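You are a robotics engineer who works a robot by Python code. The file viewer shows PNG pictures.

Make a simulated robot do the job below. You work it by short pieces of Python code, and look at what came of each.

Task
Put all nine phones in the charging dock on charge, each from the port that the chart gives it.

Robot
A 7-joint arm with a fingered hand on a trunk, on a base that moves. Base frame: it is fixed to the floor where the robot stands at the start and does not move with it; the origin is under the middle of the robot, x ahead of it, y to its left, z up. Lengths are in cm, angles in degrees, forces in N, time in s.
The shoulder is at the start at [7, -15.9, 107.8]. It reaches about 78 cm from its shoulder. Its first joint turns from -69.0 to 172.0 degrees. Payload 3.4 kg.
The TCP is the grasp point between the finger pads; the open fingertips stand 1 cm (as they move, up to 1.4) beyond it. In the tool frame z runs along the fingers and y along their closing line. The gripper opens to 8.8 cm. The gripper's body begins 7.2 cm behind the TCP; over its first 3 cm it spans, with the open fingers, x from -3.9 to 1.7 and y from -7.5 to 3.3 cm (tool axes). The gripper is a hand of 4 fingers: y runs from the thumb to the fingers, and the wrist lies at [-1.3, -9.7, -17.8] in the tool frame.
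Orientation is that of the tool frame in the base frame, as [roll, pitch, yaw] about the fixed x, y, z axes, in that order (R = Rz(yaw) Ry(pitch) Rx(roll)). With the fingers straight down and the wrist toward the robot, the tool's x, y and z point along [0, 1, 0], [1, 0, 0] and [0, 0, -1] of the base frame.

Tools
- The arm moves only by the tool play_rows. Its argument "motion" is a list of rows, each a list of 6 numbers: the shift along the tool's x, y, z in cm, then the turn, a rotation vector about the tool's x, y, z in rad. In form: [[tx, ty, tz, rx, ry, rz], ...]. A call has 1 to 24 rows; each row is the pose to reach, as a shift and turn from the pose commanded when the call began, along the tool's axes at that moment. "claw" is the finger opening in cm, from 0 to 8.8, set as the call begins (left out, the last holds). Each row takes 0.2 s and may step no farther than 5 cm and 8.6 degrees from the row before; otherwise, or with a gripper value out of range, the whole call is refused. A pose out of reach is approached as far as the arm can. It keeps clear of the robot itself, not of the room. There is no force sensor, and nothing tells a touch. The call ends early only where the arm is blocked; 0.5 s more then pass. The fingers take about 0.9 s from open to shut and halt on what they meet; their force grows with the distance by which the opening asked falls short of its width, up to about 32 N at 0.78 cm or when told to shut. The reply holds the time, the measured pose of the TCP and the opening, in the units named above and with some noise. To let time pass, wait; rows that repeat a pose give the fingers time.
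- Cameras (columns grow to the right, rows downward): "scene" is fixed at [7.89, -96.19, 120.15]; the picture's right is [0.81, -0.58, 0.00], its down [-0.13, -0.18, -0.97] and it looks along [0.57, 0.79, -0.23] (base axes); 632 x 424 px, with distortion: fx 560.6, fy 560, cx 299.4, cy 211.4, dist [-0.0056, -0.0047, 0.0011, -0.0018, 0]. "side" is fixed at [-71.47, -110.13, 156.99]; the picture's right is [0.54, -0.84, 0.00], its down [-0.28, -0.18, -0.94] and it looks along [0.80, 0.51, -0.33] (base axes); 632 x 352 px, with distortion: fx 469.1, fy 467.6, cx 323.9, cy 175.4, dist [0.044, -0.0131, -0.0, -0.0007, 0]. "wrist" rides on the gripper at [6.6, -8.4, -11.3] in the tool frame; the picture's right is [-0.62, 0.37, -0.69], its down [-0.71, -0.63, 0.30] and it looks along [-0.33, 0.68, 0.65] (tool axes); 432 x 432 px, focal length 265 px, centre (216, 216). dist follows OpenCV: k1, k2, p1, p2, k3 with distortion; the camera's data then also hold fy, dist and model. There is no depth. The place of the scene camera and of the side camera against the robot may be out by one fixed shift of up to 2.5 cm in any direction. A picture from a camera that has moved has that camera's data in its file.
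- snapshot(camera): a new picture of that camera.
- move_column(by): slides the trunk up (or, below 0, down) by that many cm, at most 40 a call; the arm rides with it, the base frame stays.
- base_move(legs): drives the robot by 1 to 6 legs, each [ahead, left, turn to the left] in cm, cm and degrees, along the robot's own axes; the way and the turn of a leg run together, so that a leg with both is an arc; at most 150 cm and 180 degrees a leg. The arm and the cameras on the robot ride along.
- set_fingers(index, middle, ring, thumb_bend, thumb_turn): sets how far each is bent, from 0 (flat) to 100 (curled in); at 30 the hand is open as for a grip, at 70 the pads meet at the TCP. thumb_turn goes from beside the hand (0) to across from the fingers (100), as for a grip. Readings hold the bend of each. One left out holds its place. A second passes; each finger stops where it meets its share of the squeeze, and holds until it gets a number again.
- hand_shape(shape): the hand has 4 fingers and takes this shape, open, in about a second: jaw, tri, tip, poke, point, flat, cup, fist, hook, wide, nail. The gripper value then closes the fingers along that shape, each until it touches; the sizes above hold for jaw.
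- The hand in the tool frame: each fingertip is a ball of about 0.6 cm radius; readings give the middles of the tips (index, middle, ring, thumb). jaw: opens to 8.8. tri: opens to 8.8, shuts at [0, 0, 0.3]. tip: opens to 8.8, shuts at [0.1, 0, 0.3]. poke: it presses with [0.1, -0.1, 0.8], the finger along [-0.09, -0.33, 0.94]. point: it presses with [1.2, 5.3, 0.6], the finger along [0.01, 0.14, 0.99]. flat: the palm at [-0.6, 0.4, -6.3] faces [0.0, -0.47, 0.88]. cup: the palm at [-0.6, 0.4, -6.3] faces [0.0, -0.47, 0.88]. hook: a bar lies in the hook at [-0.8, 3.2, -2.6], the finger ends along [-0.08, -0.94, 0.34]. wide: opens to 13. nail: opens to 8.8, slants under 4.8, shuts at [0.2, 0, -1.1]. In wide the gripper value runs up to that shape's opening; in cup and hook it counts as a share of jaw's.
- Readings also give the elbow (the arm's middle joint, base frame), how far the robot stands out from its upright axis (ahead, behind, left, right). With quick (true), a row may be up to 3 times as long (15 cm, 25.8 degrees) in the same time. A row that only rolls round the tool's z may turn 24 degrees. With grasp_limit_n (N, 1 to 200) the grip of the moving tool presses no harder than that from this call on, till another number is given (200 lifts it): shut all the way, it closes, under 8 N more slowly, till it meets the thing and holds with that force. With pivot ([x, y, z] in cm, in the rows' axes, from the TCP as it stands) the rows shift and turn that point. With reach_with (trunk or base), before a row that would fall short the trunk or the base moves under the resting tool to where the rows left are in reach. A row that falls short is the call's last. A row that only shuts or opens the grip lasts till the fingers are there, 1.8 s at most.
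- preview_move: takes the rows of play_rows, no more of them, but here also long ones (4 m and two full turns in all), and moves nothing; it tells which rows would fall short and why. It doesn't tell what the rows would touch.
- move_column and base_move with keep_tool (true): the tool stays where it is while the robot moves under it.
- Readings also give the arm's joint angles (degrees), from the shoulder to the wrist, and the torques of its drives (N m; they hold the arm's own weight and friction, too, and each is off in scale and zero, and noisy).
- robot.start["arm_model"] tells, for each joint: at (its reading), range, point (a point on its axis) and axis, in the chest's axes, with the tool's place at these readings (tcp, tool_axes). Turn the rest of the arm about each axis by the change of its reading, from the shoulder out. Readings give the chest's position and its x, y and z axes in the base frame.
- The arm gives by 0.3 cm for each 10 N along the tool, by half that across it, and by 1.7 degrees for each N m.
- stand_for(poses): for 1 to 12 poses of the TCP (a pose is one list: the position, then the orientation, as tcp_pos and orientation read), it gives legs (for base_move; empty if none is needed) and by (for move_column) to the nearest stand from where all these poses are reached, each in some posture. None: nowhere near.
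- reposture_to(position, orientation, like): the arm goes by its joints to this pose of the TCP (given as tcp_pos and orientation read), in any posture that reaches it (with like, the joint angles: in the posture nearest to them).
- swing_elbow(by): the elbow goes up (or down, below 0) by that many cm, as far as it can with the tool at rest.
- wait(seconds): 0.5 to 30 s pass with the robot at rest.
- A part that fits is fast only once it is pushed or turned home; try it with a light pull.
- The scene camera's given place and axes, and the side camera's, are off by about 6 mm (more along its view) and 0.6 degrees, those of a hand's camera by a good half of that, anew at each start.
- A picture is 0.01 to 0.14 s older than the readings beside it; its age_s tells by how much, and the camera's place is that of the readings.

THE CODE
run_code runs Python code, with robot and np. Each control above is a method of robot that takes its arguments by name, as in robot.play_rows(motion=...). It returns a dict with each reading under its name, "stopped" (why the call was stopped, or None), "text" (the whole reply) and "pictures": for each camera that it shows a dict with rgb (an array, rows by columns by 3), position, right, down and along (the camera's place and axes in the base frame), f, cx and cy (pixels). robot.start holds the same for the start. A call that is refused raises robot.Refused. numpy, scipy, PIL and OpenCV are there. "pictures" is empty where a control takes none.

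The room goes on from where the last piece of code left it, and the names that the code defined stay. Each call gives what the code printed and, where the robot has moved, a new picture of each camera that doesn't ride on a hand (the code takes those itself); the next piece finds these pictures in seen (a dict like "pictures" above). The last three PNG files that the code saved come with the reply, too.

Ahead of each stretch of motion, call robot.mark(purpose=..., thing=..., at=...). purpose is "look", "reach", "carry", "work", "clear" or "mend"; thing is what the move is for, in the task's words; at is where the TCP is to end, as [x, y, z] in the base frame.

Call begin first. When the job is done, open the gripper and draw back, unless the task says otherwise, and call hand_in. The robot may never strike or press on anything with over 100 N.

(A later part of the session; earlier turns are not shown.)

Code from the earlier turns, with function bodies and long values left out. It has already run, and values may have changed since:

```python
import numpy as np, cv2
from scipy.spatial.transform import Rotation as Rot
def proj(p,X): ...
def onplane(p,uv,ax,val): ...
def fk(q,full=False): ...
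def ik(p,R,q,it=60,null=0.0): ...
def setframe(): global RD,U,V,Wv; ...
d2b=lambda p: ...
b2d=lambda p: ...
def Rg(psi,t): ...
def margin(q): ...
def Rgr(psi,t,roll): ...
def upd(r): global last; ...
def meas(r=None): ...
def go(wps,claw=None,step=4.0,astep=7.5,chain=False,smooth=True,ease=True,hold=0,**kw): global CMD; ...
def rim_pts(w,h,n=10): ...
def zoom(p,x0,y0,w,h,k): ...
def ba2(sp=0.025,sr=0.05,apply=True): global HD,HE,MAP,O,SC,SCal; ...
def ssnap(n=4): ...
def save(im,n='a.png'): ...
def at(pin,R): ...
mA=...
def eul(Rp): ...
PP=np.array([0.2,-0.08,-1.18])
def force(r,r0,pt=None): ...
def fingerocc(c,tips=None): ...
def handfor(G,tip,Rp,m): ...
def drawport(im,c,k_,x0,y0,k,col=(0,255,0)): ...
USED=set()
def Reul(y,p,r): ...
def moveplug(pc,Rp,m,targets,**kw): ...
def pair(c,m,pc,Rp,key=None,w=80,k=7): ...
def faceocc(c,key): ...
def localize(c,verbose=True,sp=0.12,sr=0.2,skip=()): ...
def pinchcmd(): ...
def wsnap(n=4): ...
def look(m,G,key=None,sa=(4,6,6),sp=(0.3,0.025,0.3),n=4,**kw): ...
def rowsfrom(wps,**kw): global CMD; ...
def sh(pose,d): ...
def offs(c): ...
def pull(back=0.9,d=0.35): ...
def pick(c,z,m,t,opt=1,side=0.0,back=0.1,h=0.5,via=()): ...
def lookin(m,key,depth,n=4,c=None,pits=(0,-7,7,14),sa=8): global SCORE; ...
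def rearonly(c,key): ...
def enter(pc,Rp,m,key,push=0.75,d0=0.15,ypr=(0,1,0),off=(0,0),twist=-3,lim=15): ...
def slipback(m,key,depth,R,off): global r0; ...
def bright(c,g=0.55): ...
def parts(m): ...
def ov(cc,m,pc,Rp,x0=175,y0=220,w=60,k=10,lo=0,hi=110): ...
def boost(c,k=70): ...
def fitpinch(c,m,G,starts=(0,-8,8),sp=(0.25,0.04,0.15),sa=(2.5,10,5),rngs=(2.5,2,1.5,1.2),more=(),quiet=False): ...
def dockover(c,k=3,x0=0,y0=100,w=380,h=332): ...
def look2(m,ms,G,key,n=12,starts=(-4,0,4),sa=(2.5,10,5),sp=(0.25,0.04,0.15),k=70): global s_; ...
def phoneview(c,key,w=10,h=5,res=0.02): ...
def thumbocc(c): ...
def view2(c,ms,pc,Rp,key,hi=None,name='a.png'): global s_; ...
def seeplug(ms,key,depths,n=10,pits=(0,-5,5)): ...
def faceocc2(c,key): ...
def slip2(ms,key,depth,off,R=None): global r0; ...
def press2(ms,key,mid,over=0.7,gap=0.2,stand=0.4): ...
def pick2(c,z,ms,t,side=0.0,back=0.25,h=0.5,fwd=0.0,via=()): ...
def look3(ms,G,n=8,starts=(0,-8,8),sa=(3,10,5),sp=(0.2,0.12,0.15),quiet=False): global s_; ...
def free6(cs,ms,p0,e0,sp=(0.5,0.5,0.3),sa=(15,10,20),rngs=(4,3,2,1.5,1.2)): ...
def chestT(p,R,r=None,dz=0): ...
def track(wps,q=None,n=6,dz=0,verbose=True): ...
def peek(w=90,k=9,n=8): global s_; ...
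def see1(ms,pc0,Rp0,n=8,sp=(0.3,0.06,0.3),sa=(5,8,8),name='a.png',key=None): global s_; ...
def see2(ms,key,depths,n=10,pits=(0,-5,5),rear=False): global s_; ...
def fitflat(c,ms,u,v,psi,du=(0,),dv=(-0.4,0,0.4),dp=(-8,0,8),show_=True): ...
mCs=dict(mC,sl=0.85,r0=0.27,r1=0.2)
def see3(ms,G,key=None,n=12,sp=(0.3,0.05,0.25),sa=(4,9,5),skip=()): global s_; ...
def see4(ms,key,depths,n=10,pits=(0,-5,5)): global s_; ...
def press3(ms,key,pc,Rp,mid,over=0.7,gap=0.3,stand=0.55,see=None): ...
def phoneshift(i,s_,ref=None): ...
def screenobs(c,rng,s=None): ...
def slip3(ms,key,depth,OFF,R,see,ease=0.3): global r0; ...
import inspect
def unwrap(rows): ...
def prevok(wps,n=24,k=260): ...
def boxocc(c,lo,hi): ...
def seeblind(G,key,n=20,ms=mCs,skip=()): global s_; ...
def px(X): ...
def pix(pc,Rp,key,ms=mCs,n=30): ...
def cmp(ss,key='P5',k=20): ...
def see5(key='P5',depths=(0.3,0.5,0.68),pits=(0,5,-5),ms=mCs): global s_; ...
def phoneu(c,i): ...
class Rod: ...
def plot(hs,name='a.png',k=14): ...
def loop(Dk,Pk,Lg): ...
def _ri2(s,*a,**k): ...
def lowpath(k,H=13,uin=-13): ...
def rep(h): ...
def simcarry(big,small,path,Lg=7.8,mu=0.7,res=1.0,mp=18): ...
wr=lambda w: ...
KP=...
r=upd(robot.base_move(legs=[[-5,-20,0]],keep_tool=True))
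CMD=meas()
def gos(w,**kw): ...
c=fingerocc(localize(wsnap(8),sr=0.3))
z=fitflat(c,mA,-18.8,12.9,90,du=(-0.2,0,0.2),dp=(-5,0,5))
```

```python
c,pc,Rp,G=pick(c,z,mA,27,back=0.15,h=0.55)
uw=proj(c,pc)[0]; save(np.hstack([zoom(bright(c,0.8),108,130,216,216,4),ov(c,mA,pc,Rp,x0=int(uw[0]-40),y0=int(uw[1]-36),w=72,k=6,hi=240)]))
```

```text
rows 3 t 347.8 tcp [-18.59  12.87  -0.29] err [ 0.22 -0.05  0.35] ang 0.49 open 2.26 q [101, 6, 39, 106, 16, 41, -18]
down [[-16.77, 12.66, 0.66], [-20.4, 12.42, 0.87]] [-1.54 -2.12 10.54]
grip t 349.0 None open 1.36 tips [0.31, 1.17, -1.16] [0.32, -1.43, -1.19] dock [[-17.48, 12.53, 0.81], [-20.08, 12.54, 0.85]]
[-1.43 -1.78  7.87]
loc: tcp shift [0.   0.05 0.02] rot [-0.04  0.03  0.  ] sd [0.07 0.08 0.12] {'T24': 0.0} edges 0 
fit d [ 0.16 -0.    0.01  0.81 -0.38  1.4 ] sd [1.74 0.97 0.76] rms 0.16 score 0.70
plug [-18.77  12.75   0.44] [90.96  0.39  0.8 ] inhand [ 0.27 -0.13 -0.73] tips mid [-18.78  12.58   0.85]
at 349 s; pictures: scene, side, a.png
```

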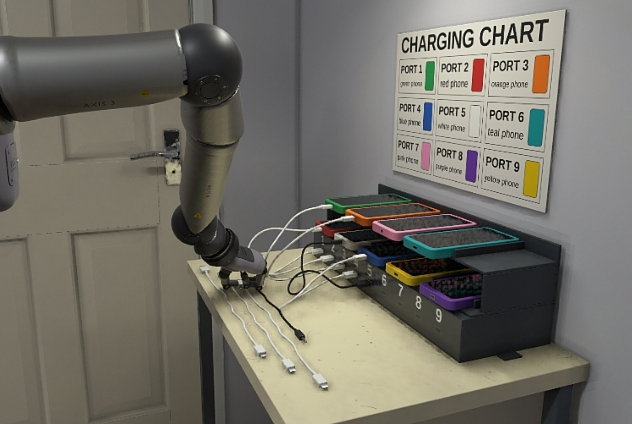

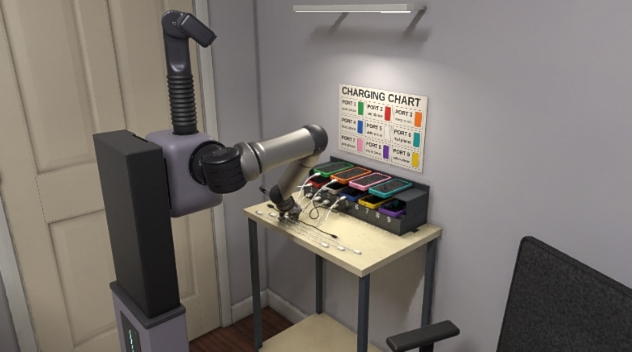

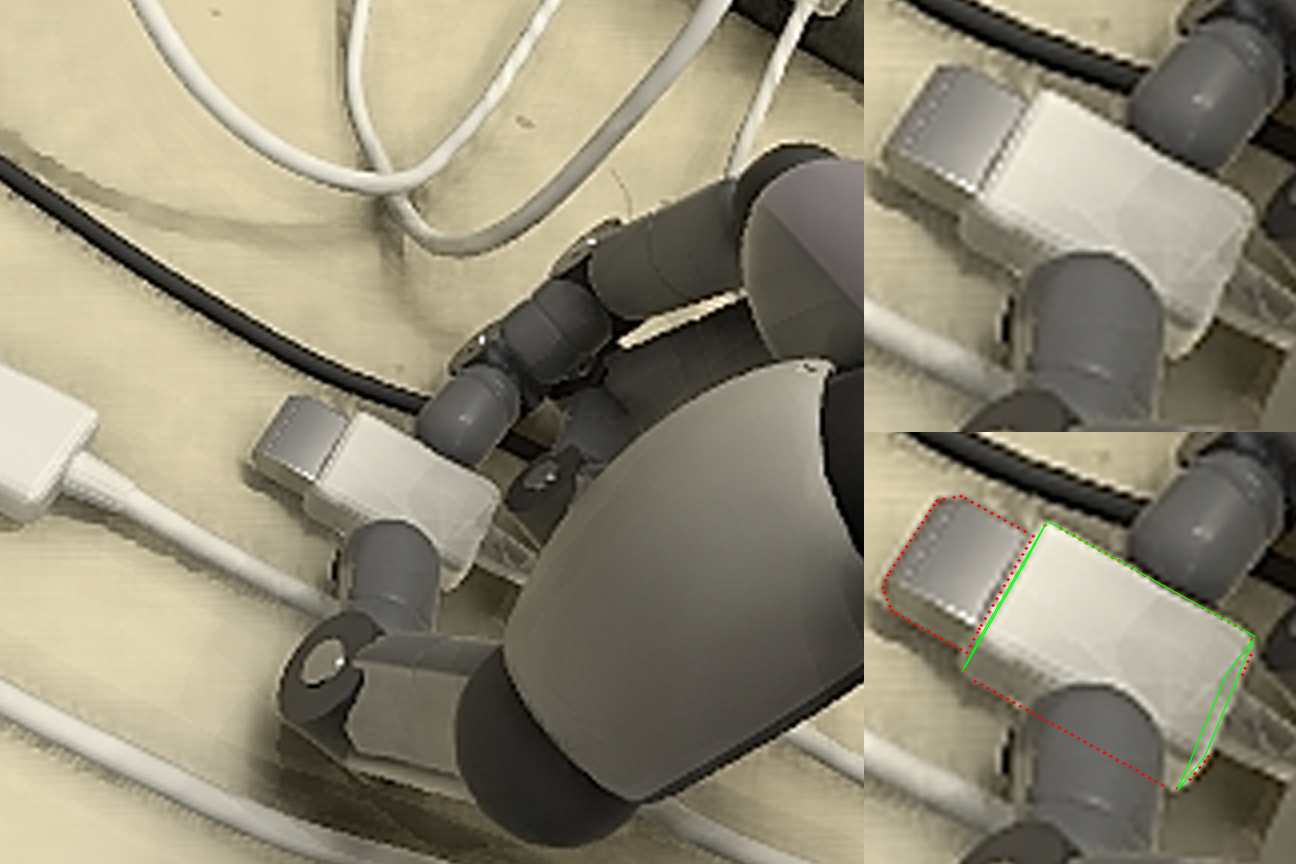

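```python
P=MAP['D6']; end=handfor(G,P+[-2.6,0,0.1],Reul(0,2,2),mA)
robot.mark(purpose='carry',thing='big plug to port 6',at=end[0].round(1).tolist())
p=pinchcmd(); R=CMD[1]; r=rowsfrom([at(p+[0,0,0.7],R),at(p+[0,-0.1,1.5],R),at(p+[0,-0.4,2.6],R)])
c,pc,Rp,G=look(mA,G,n=6); print(last['opening'],(c['pose'][0]+c['pose'][1]@c['tips'][[0,3]].mean(0)-pc)@Rp)
uw=proj(c,pc)[0]; save(np.hstack([zoom(bright(c,0.8),108,130,216,216,4),ov(c,mA,pc,Rp,x0=int(uw[0]-40),y0=int(uw[1]-36),w=72,k=6,hi=240)]))
```

```text
loc: tcp shift [ 0.03 -0.02  0.02] rot [-0.02 -0.03 -0.01] sd [0.08 0.07 0.12] {'T24': 0.0} edges 0 
fit d [ 0.01  0.   -0.08  0.8  -1.68 -1.37] sd [2.18 1.37 1.03] rms 0.19 score 0.65
tip [-18.82  14.5    2.73] ypr [89.49  2.01  1.8 ] inhand [ 0.24 -0.13 -0.66] tips mid [ 0.22 -0.13 -1.04]
1.21 [-0.18  0.01  0.34]
at 350 s; pictures: scene, side, a.png
```

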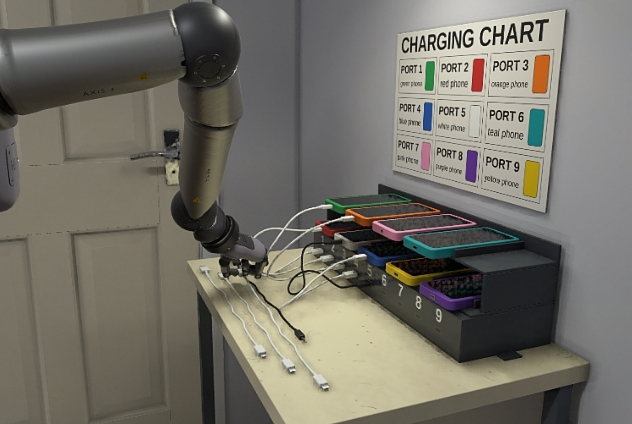

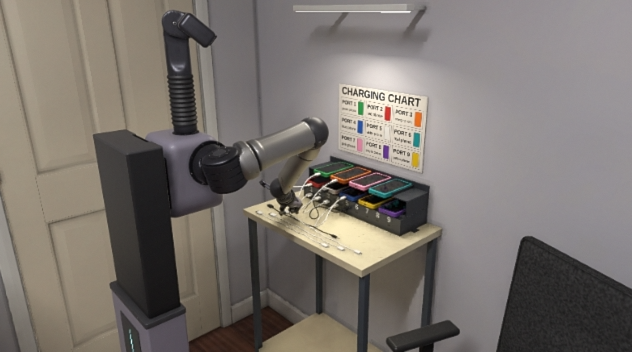

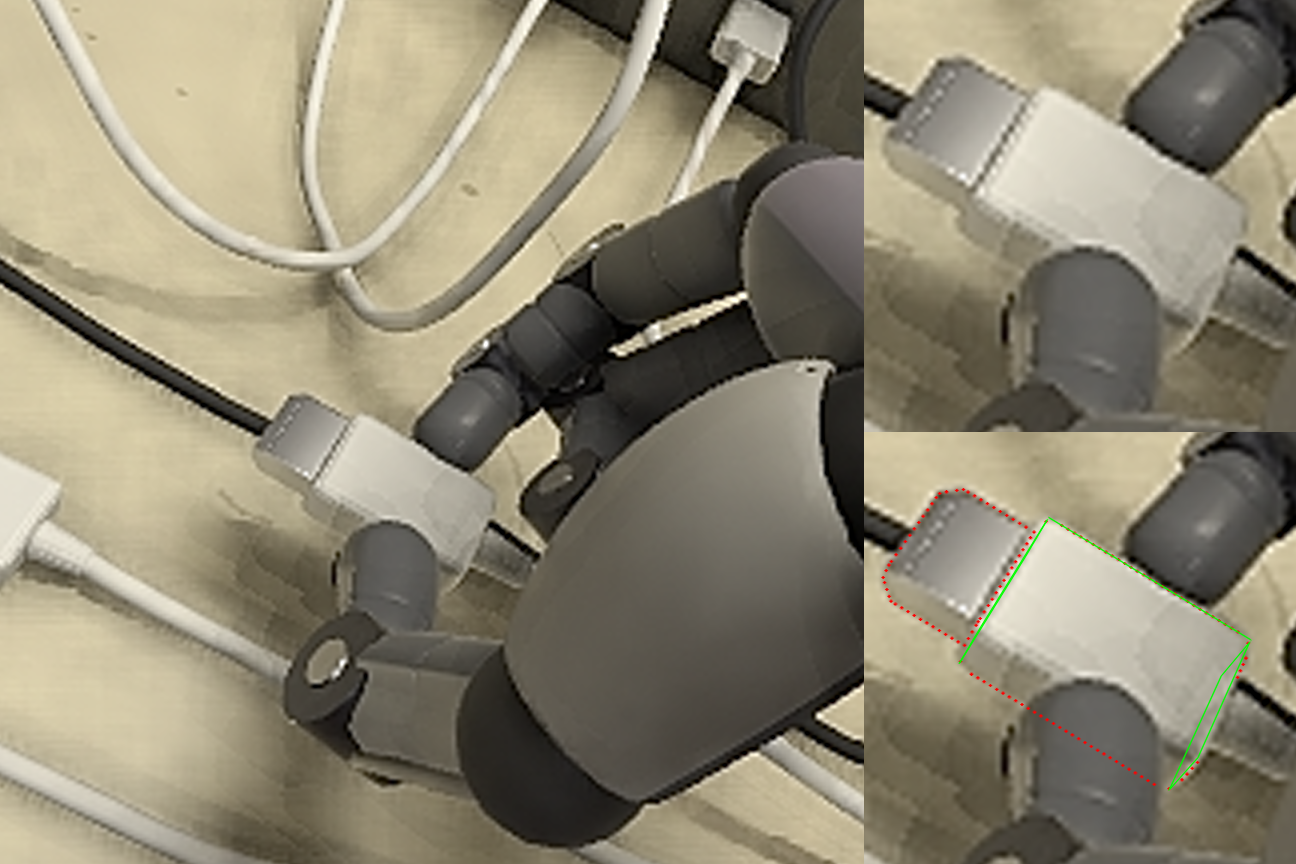

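```python
def ppose(G,m,u,v,h,psi,pit=0,roll=0):
    Rq=Reul(psi,pit,roll); R=Rq@G[1].T; return d2b([u,v,h])-R@G[0],R
end=handfor(G,P+[-2.6,-0.3,0.1],Reul(0,3,2),mA)
w=[ppose(G,mA,*q) for q in [(-18.8,9,10,82,4),(-16.5,1,15,42,6),(-12,-5.5,12.5,0,5),(-8.5,-7.3,6.5,-4,3,1),(-6.8,-6.5,3.3,0,3,2)]]+[end]
r0=gos(w,step=3.0,astep=7,hold=1)
c,pc,Rp,G=look(mA,G,'D6',n=8); print(last['opening'],eul(c['pose'][1]@np.diag([1,-1,-1])),b2d(c['position']))
uw=proj(c,pc)[0]; save(np.hstack([zoom(bright(c,0.8),0,0,432,432,2),ov(c,mA,pc,Rp,x0=int(uw[0]-40),y0=int(uw[1]-36),w=72,k=6,hi=240)]))
s_=ssnap(8); save(zoom(bright(s_,0.9),180,150,260,260,4),'b.png')
```

```text
rows 20 t 354.8 tcp [-4.35 -5.45  1.71] err [ 0.26 -0.02 -0.12] ang 0.33 open 1.09 q [96, 2, 42, 70, 74, 74, -4]
loc: tcp shift [-0.14  0.08  0.12] rot [-0.12 -0.17  0.18] sd [0.04 0.03 0.04] {'D6': 0.1, 'P9': 0.1, 'n6': 0.6} edges 52 0.15
fit d [ 0.02 -0.   -0.   -0.27 -0.7   2.28] sd [2.25 1.42 1.11] rms 0.15 score 0.70
tip [-2.46 -5.16  2.67] ypr [2.25 3.89 1.4 ] inhand [ 0.26 -0.13 -0.64] tips mid [ 0.23 -0.17 -1.05]
1.09 [-0.09 28.42  0.18] [-4.29  3.18 14.76]
at 355 s; pictures: scene, side, a.png, b.png
```

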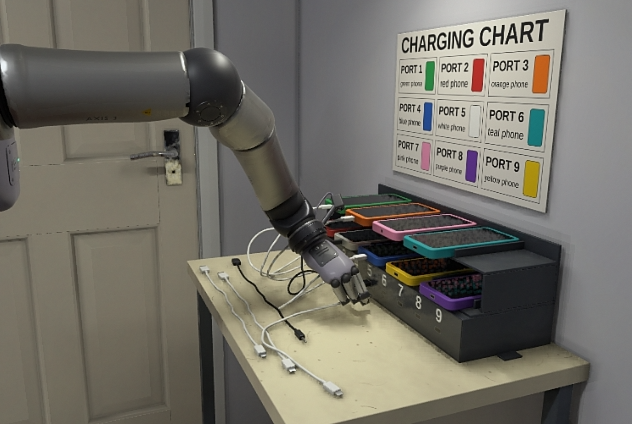

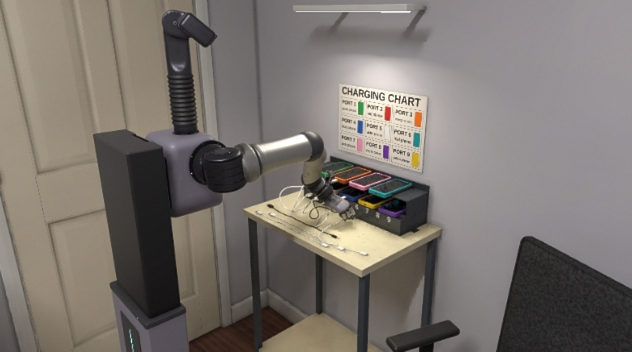

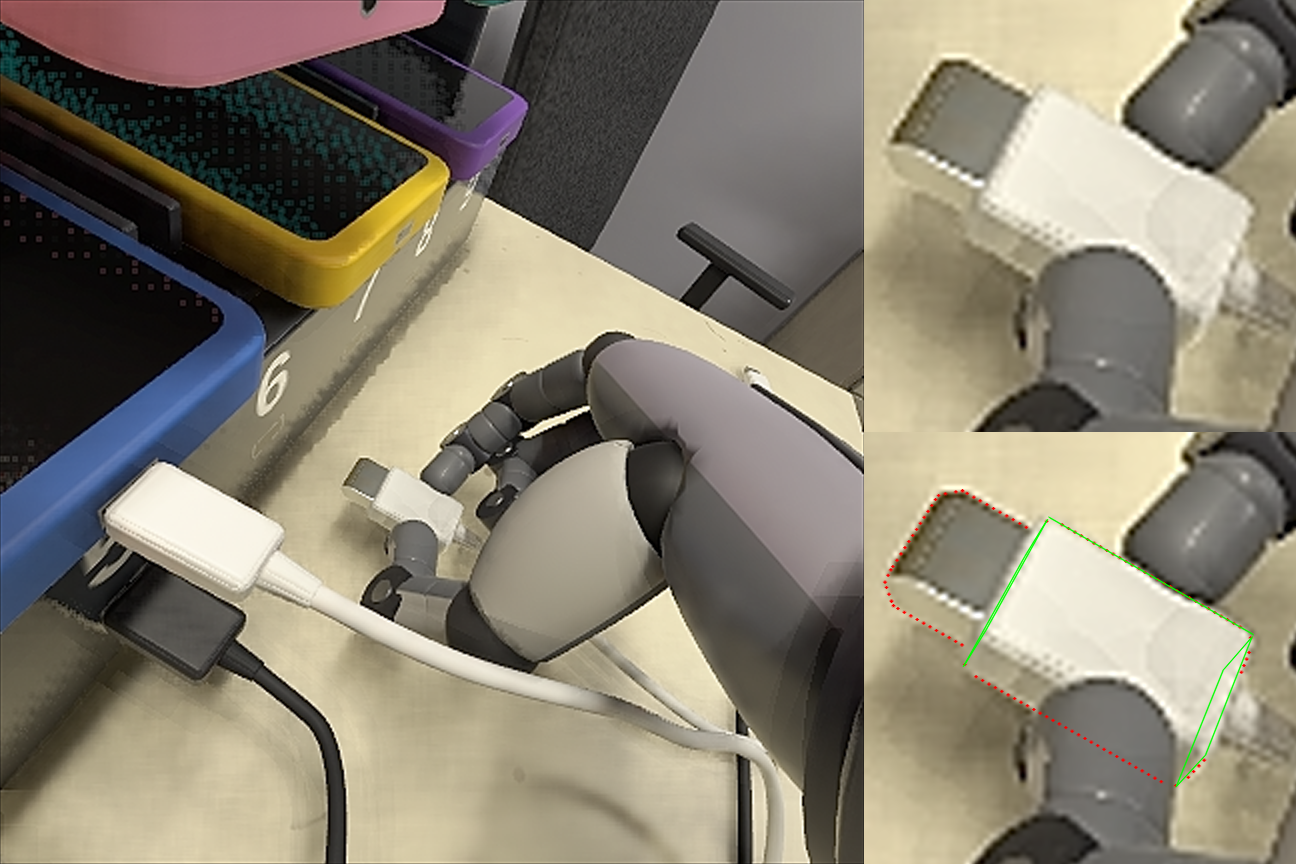

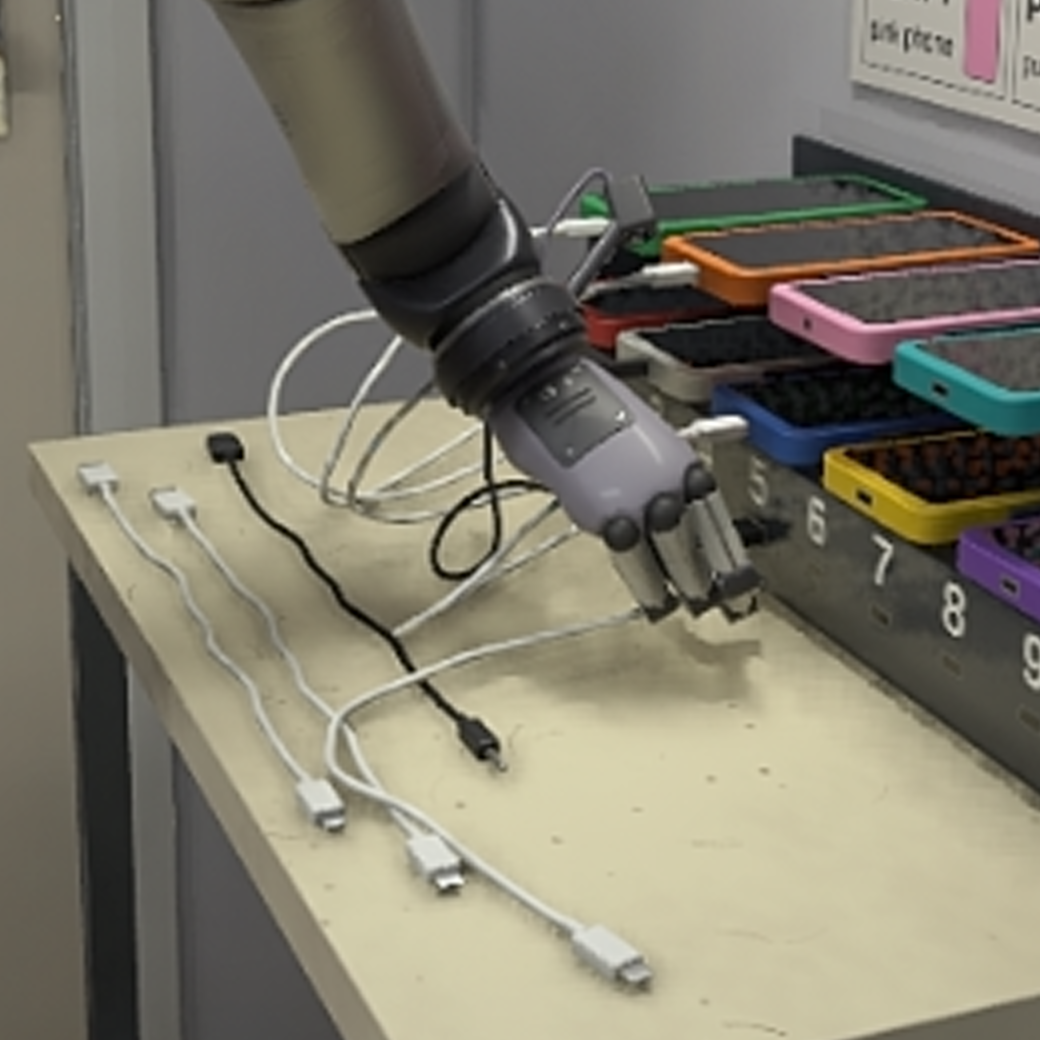

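```python
cq=localize(wsnap(24)); cq['occ']=[]; boost(cq,80); cq=faceocc(cq,'P5'); _,p5,R5,_=lookin(mCs,'P5',[0.5,0.6,0.68],c=cq,pits=(0,3)); print(phoneu(cq,5)[:,1].round(2))
uw=proj(cq,p5)[0]; w_=ov(cq,mCs,p5,R5,x0=int(uw[0]-55),y0=int(uw[1]-45),w=100,k=7,hi=255); save(np.hstack([w_[:700],w_[700:]]))
```

```text
loc: tcp shift [-0.14  0.08  0.12] rot [-0.12 -0.17  0.18] sd [0.04 0.03 0.04] {'D6': 0.1, 'P9': 0.1, 'n6': 0.6} edges 52 0.14
depth 0.63 tip [0.01 0.11 7.36] ypr [ 4.49 10.61 17.57] rear [-2.78 -0.1   6.83] score 0.51
[-0.1  -0.09 -0.09 -0.08 -0.08 -0.07 -0.07 -0.06 -0.06 -0.05]
at 355 s; pictures: a.png
```

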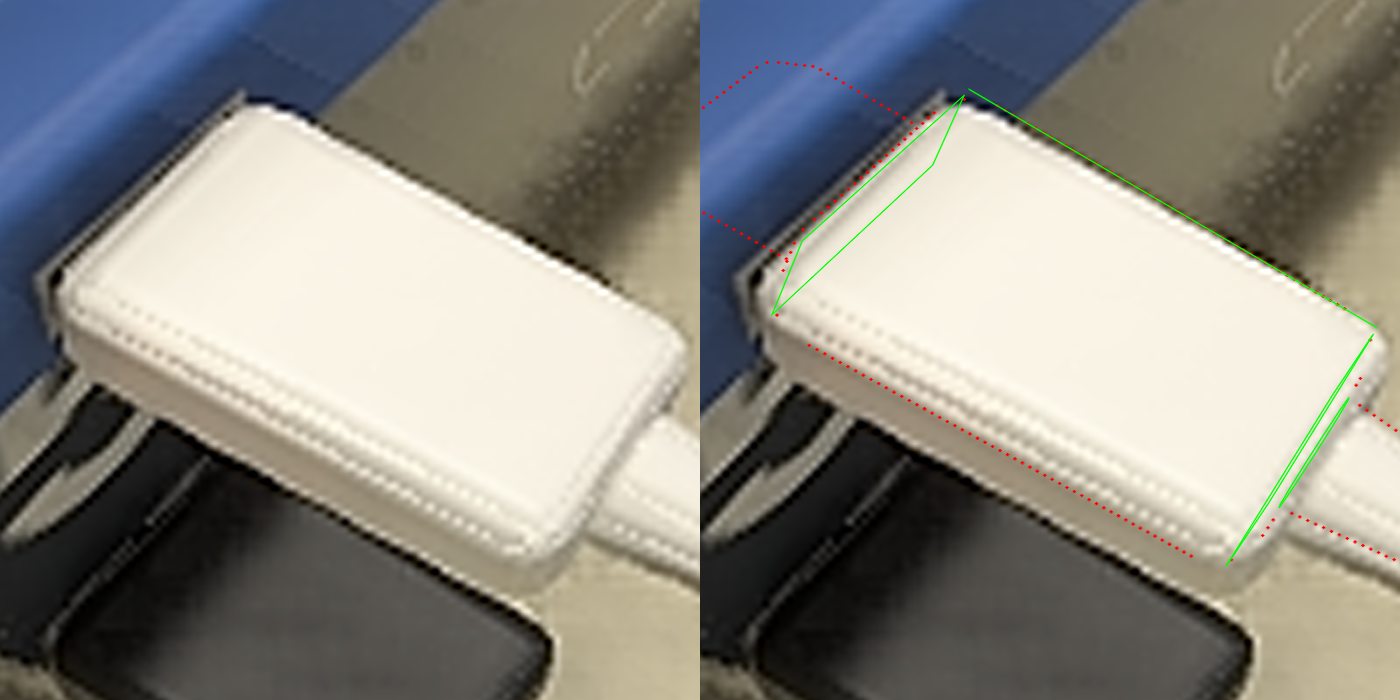

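```python
OFF=offs(c); print(OFF)
robot.mark(purpose='work',thing='big plug into port 6',at=(CMD[0]+RD@np.array([3.3,0.15,-0.15])).round(1).tolist())
r=moveplug(pc,Rp,mA,[(P+[-0.6,0,0.03],Reul(0,3.5,1))],step=0.7,astep=3,hold=1); r0=r
c,pc,Rp,G=look(mA,G,'D6',n=8); 
def pv(c,m,pc,Rp,key,w=80,k=7):
    uw=proj(c,pc+Rp[:,0]*0.6)[0]; x0,y0=int(uw[0]-w/2),int(uw[1]-w/2); a=ov(c,m,pc,Rp,x0=x0,y0=y0,w=w,k=k,hi=245); drawport(a[w*k:],c,key,x0,y0,k,(0,255,255)); save(np.hstack([a[:w*k],a[w*k:]]))
pv(c,mA,pc,Rp,'D6')
```

```text
[-0.12 -0.06  0.01]
rows 4 t 356.0 tcp [-2.66 -5.23  1.73] err [ 0.11 -0.04 -0.02] ang 0.30 open 1.1 q [93, 0, 43, 60, 77, 75, -10]
loc: tcp shift [ 0.01  0.08 -0.01] rot [-0.03 -0.03  0.  ] sd [0.04 0.04 0.1 ]  edges 33 0.11
fit d [-0.01  0.    0.    1.12 -0.73  0.46] sd [2.23 1.47 1.19] rms 0.15 score 0.72
tip [-0.62 -4.99  2.56] ypr [0.67 4.01 2.4 ] inhand [ 0.25 -0.13 -0.65] tips mid [ 0.23 -0.17 -1.05]
at 356 s; pictures: scene, side, a.png
```

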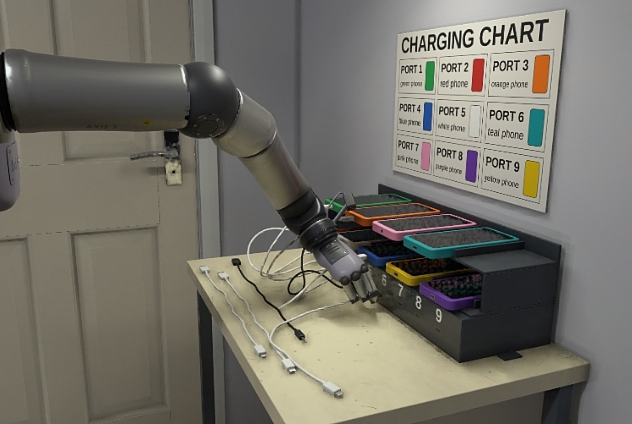

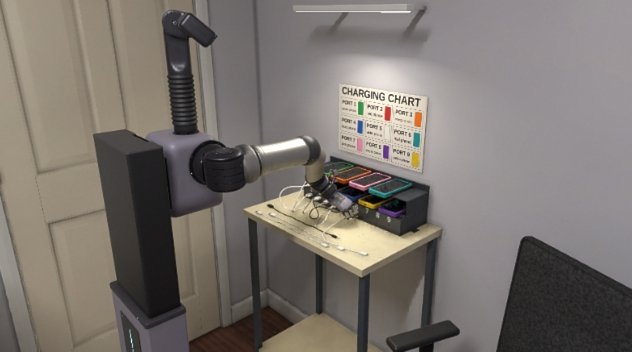

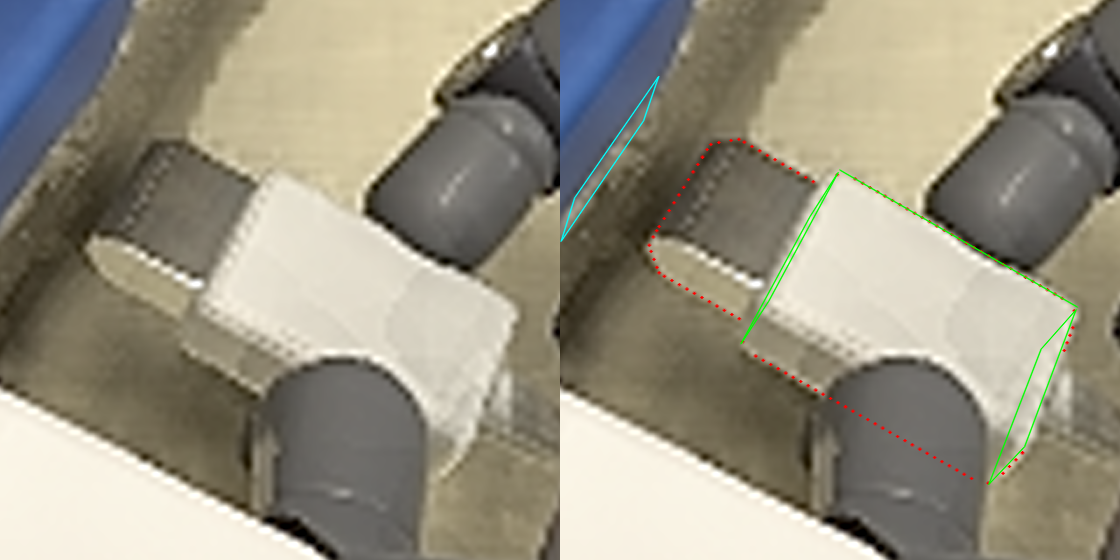

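```python
ok=enter(pc,Rp,mA,'D6',push=0.7,d0=0.15,ypr=(0,3.5,1.5),off=(0,-0.06),twist=-2,lim=15)
c,pc,Rp,_=lookin(mA,'D6',[0.2,0.45,0.7]); pv(c,mA,pc,Rp,'D6'); print(b2d(c['position']))
s_=ssnap(8); save(zoom(bright(s_,0.9),290,170,130,150,6),'b.png')
```

```text
rows 2 t 356.8 tcp [-1.9  -5.09  1.68] err [ 0.11  0.09 -0.01] ang 0.37 open 1.1 q [91, -3, 43, 54, 77, 76, -12]
mouth F [-0.5   0.34 -0.78]
rows 5 t 358.3 tcp [-1.45 -5.39  1.84] err [-0.14 -0.2   0.15] ang 0.39 open 0.99 q [89, -4, 44, 49, 79, 77, -15]
F [-4.28 -1.16 -0.02]
loc: tcp shift [ 0. -0. -0.] rot [0. 0. 0.] sd [0.12 0.12 0.12]  edges 0 
depth 0.24 tip [ 0.24 -5.    2.54] ypr [-1.06  2.13  0.18] rear [-3.03 -4.94  2.42] score 0.11
[-0.27  3.3  14.62]
at 359 s; pictures: scene, side, a.png, b.png
```

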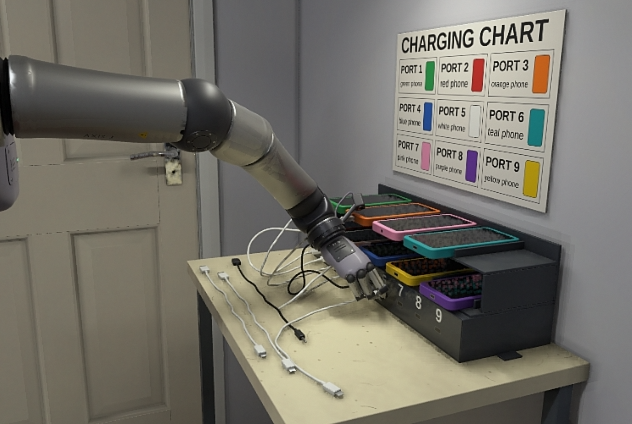

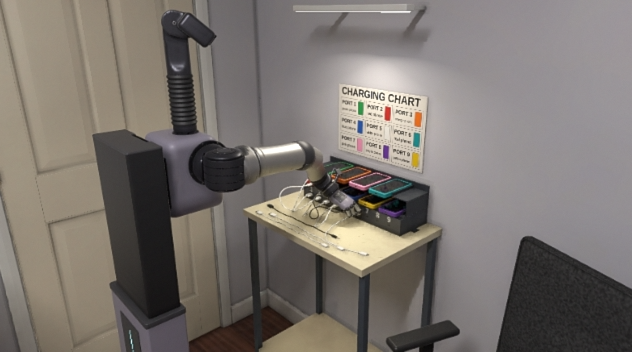

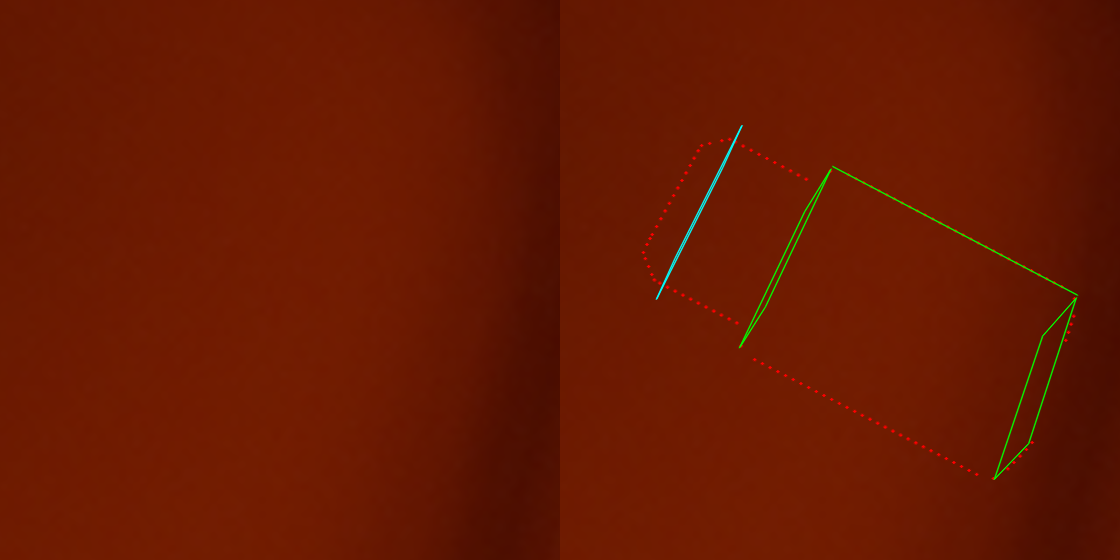

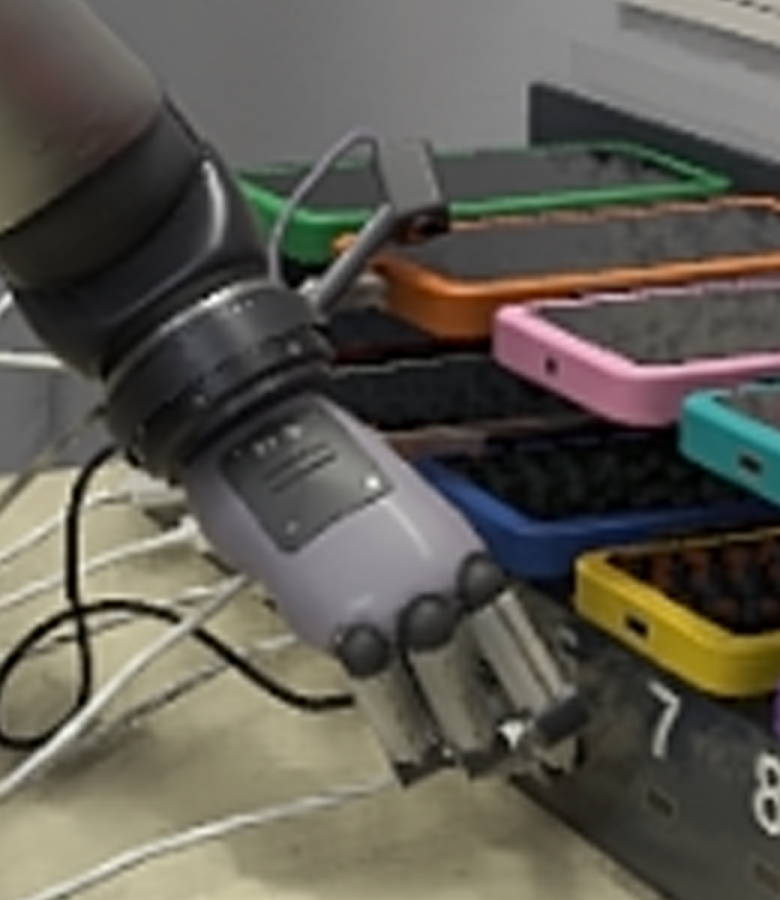

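```python
c,pc,Rp,mid=slipback(mA,'D6',0.55,Rgr(0,32,3),np.array([-0.05,-0.08,0.0])); pv(c,mA,pc,Rp,'D6'); print(b2d(c['position']))
```

```text
rows 3 t 360.0 tcp [-3.09 -5.13  1.4 ] err [ 0.07 -0.03  0.02] ang 0.49 open 2.08 q [94, 2, 42, 67, 72, 71, -2]
loc: tcp shift [ 0.06  0.04 -0.03] rot [ 0.05 -0.06  0.09] sd [0.04 0.03 0.07] {'P9': 0.3, 'n6': 0.6} edges 50 0.18
depth 0.43 tip [ 0.43 -4.95  2.57] ypr [-0.48  4.84  2.86] rear [-2.83 -4.93  2.3 ] score 0.84
tips mid [-3.37 -5.07  2.47]
[-3.59  2.9  14.64]
at 360 s; pictures: scene, side, a.png
```

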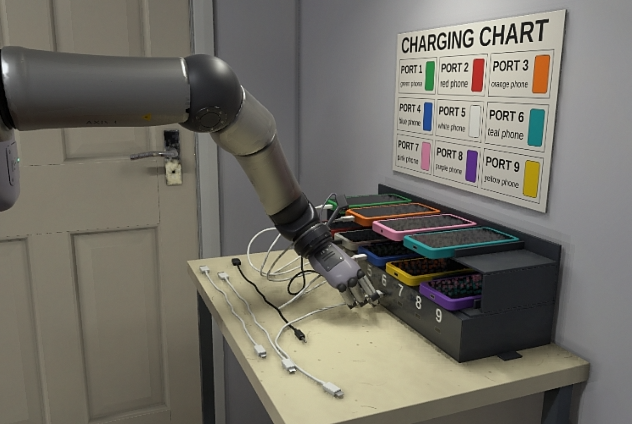

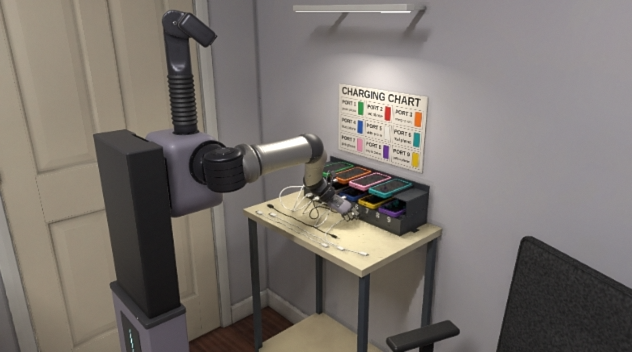

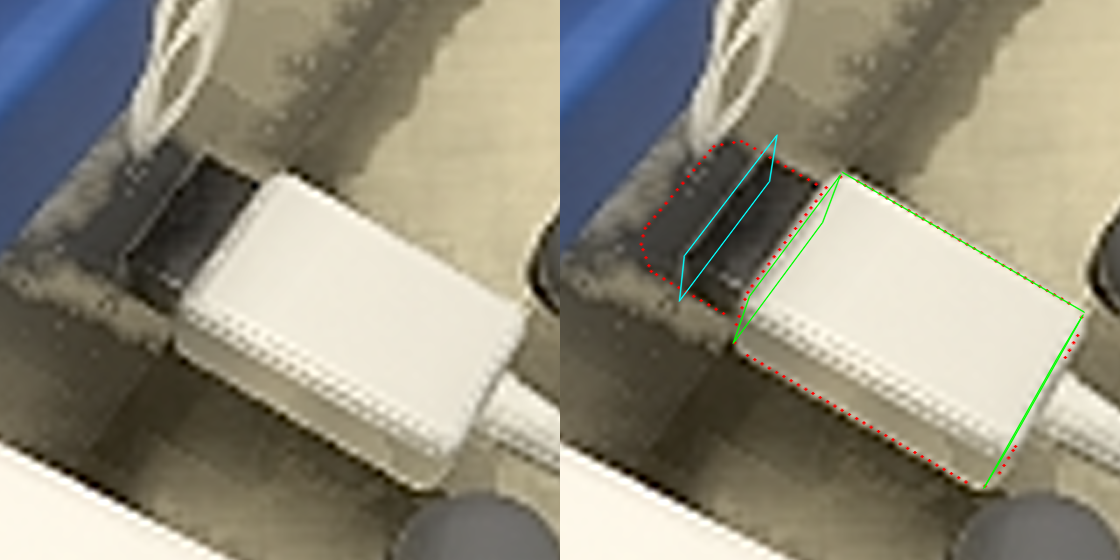

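```python
def press(m,key,pc,Rp,mid,over=0.65,gap=0.6,fmin=8):
    P=MAP[key]; l=m['l']; rear=b2d(pc-Rp[:,0]*(m['L']/2+0.3)); s=CMD; bk=min(0,b2d(pc-Rp[:,0]*m['L']/2)[0]-0.75-mid[0])
    d0=np.array([bk,np.clip(rear[1]-mid[1],-0.3,0.3)*0.7,np.clip(rear[2]-mid[2],-0.7,0.2)]); d1=np.array([P[0]-m['L']-0.55+over-mid[0],P[1]-mid[1],P[2]-0.03-mid[2]])
    n=int(np.ceil((d1[0]-bk)/0.3)); first=[sh(s,d0)]*3 if np.linalg.norm(d0)>0.15 else [s]
    r=rowsfrom(first+[sh(s,[bk+(d1[0]-bk)*(i+1)/n,*(d0[1:]+(d1[1:]-d0[1:])*min(1,(i+1)/n*1.7))]) for i in range(n)]+[sh(s,d1)],claw=gap,grasp_limit_n=25); F,_=force(r,r0,PP); print('pressed F',F,'open',r['opening'])
    c=rearonly(fingerocc(localize(wsnap(),False)),key); x,R=c['pose']; tp=b2d(x+c['tips'][[0,3]]@R.T); st=P[0]-m['L']-tp[:,0].mean(); print('tips',tp.round(2).tolist(),'behind home shoulders by %.2f'%st)
    c,pc,Rp,G1=lookin(m,key,[l-0.03],c=c,pits=(0,6)); im=pair(c,m,pc,Rp,key)
    if 0.25<st<0.72 and F[0]<-fmin:
        pull(over+0.15); c=rearonly(fingerocc(localize(wsnap(),False)),key); c,pc,Rp,G1=lookin(m,key,[l-0.03],c=c,pits=(0,6)); USED.add(key)
    else: print('NOT HOME?')
    return c,pc,Rp,im
c,pc,Rp,im=press(mA,'D6',pc,Rp,mid); save(im,'b.png'); pv(c,mA,pc,Rp,'D6')
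```

```text
pressed F [-12.01   1.37  -2.4 ] open 0.76
tips [[-2.74, -5.79, 2.16], [-2.91, -3.78, 2.28]] behind home shoulders by 0.51
depth 0.79 tip [ 0.79 -5.12  2.64] ypr [-4.93  5.07  0.6 ] rear [-2.45 -4.84  2.35] score 0.36
pull F [2.4  0.47 0.58] open 0.0
depth 0.91 tip [ 0.91 -4.97  2.52] ypr [ 0.82 -0.56 -0.13] rear [-2.36 -5.02  2.56] score 0.73
at 365 s; pictures: scene, side, b.png, a.png
```

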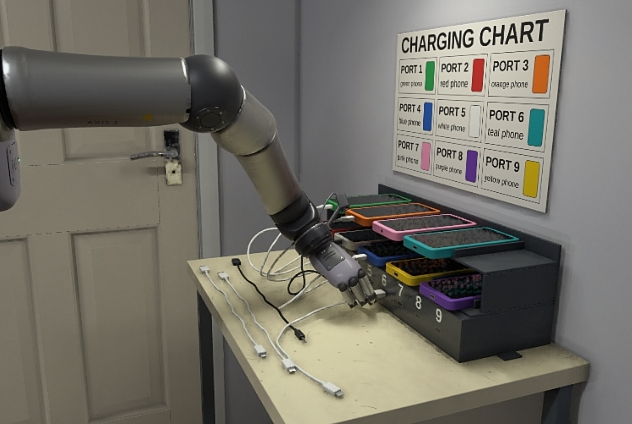

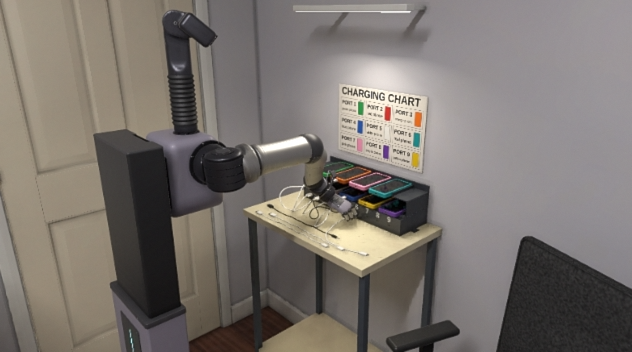

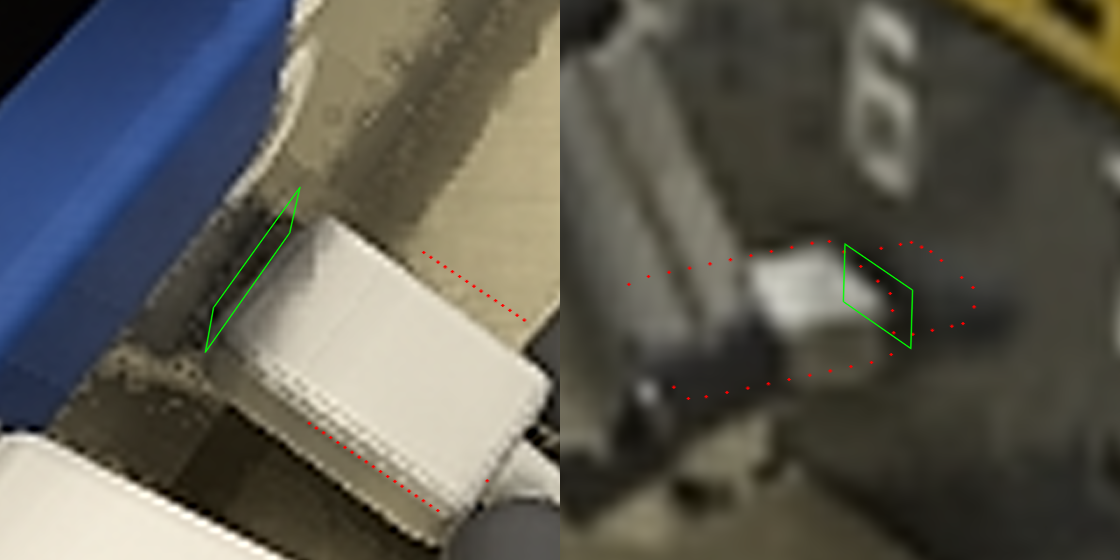

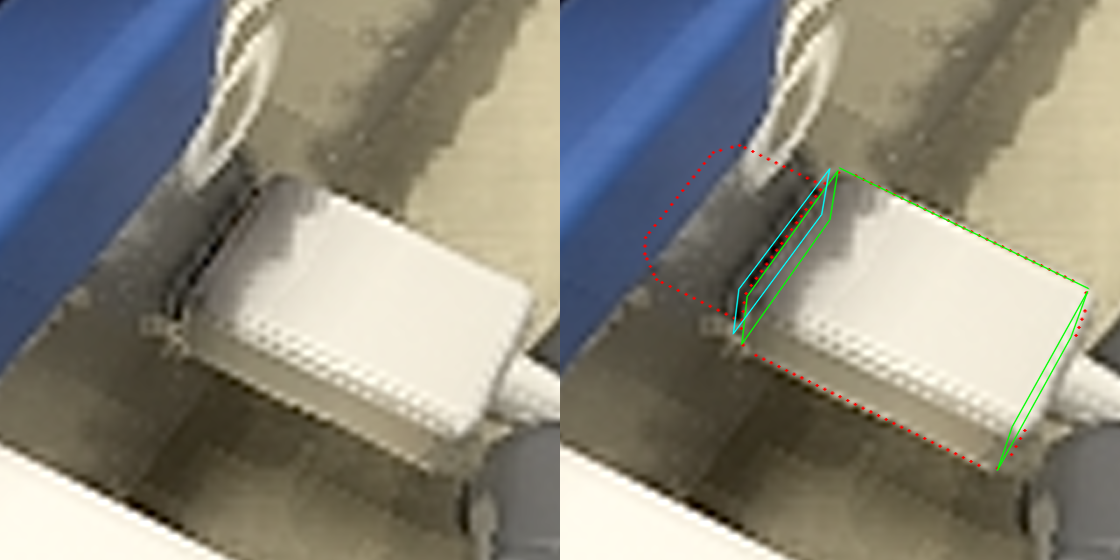

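```python
cq=localize(wsnap(30)); print(b2d(cq['position']))
def gapview(cq,key,m,w=44,k=12,g=0.55):
    X=d2b(MAP[key]); uw=proj(cq,X)[0]; x0,y0=int(uw[0]-w/2),int(uw[1]-w/2); a=zoom(bright(cq,g),x0,y0,w,w,k); b=a.copy()
    for gp,col in((0,(0,255,0)),(0.1,(255,0,0))):
        q=(proj(cq,d2b(MAP[key]+np.array([[-gp,-m['W']/2+0.15,m['T']/2-m['cw']],[-gp,m['W']/2-0.15,m['T']/2-m['cw']]])))-[x0,y0]+0.5)*k; cv2.line(b,tuple(q[0].astype(int).tolist()),tuple(q[1].astype(int).tolist()),col,1)
    drawport(b,cq,key,x0,y0,k,(0,255,255)); return np.vstack([a,b])
save(np.hstack([gapview(cq,'D6',mA),gapview(cq,'D5',mA,g=0.4),gapview(cq,'P5',mCs,g=0.8)])); save(zoom(bright(cq,0.6),0,200,216,216,4),'b.png'); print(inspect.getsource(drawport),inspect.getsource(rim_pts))
```

```text
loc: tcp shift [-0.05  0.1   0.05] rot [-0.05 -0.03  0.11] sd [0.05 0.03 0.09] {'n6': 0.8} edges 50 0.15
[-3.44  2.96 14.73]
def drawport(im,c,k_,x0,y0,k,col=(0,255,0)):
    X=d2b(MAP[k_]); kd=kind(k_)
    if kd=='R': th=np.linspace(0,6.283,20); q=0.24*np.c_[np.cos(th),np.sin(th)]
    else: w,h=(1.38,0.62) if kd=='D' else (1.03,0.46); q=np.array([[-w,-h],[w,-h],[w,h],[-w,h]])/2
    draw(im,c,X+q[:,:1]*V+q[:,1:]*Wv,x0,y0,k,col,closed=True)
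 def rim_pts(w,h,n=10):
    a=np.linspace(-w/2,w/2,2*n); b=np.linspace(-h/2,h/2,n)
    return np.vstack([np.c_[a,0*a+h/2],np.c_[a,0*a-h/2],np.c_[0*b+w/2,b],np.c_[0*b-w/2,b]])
at 365 s; pictures: a.png, b.png
```

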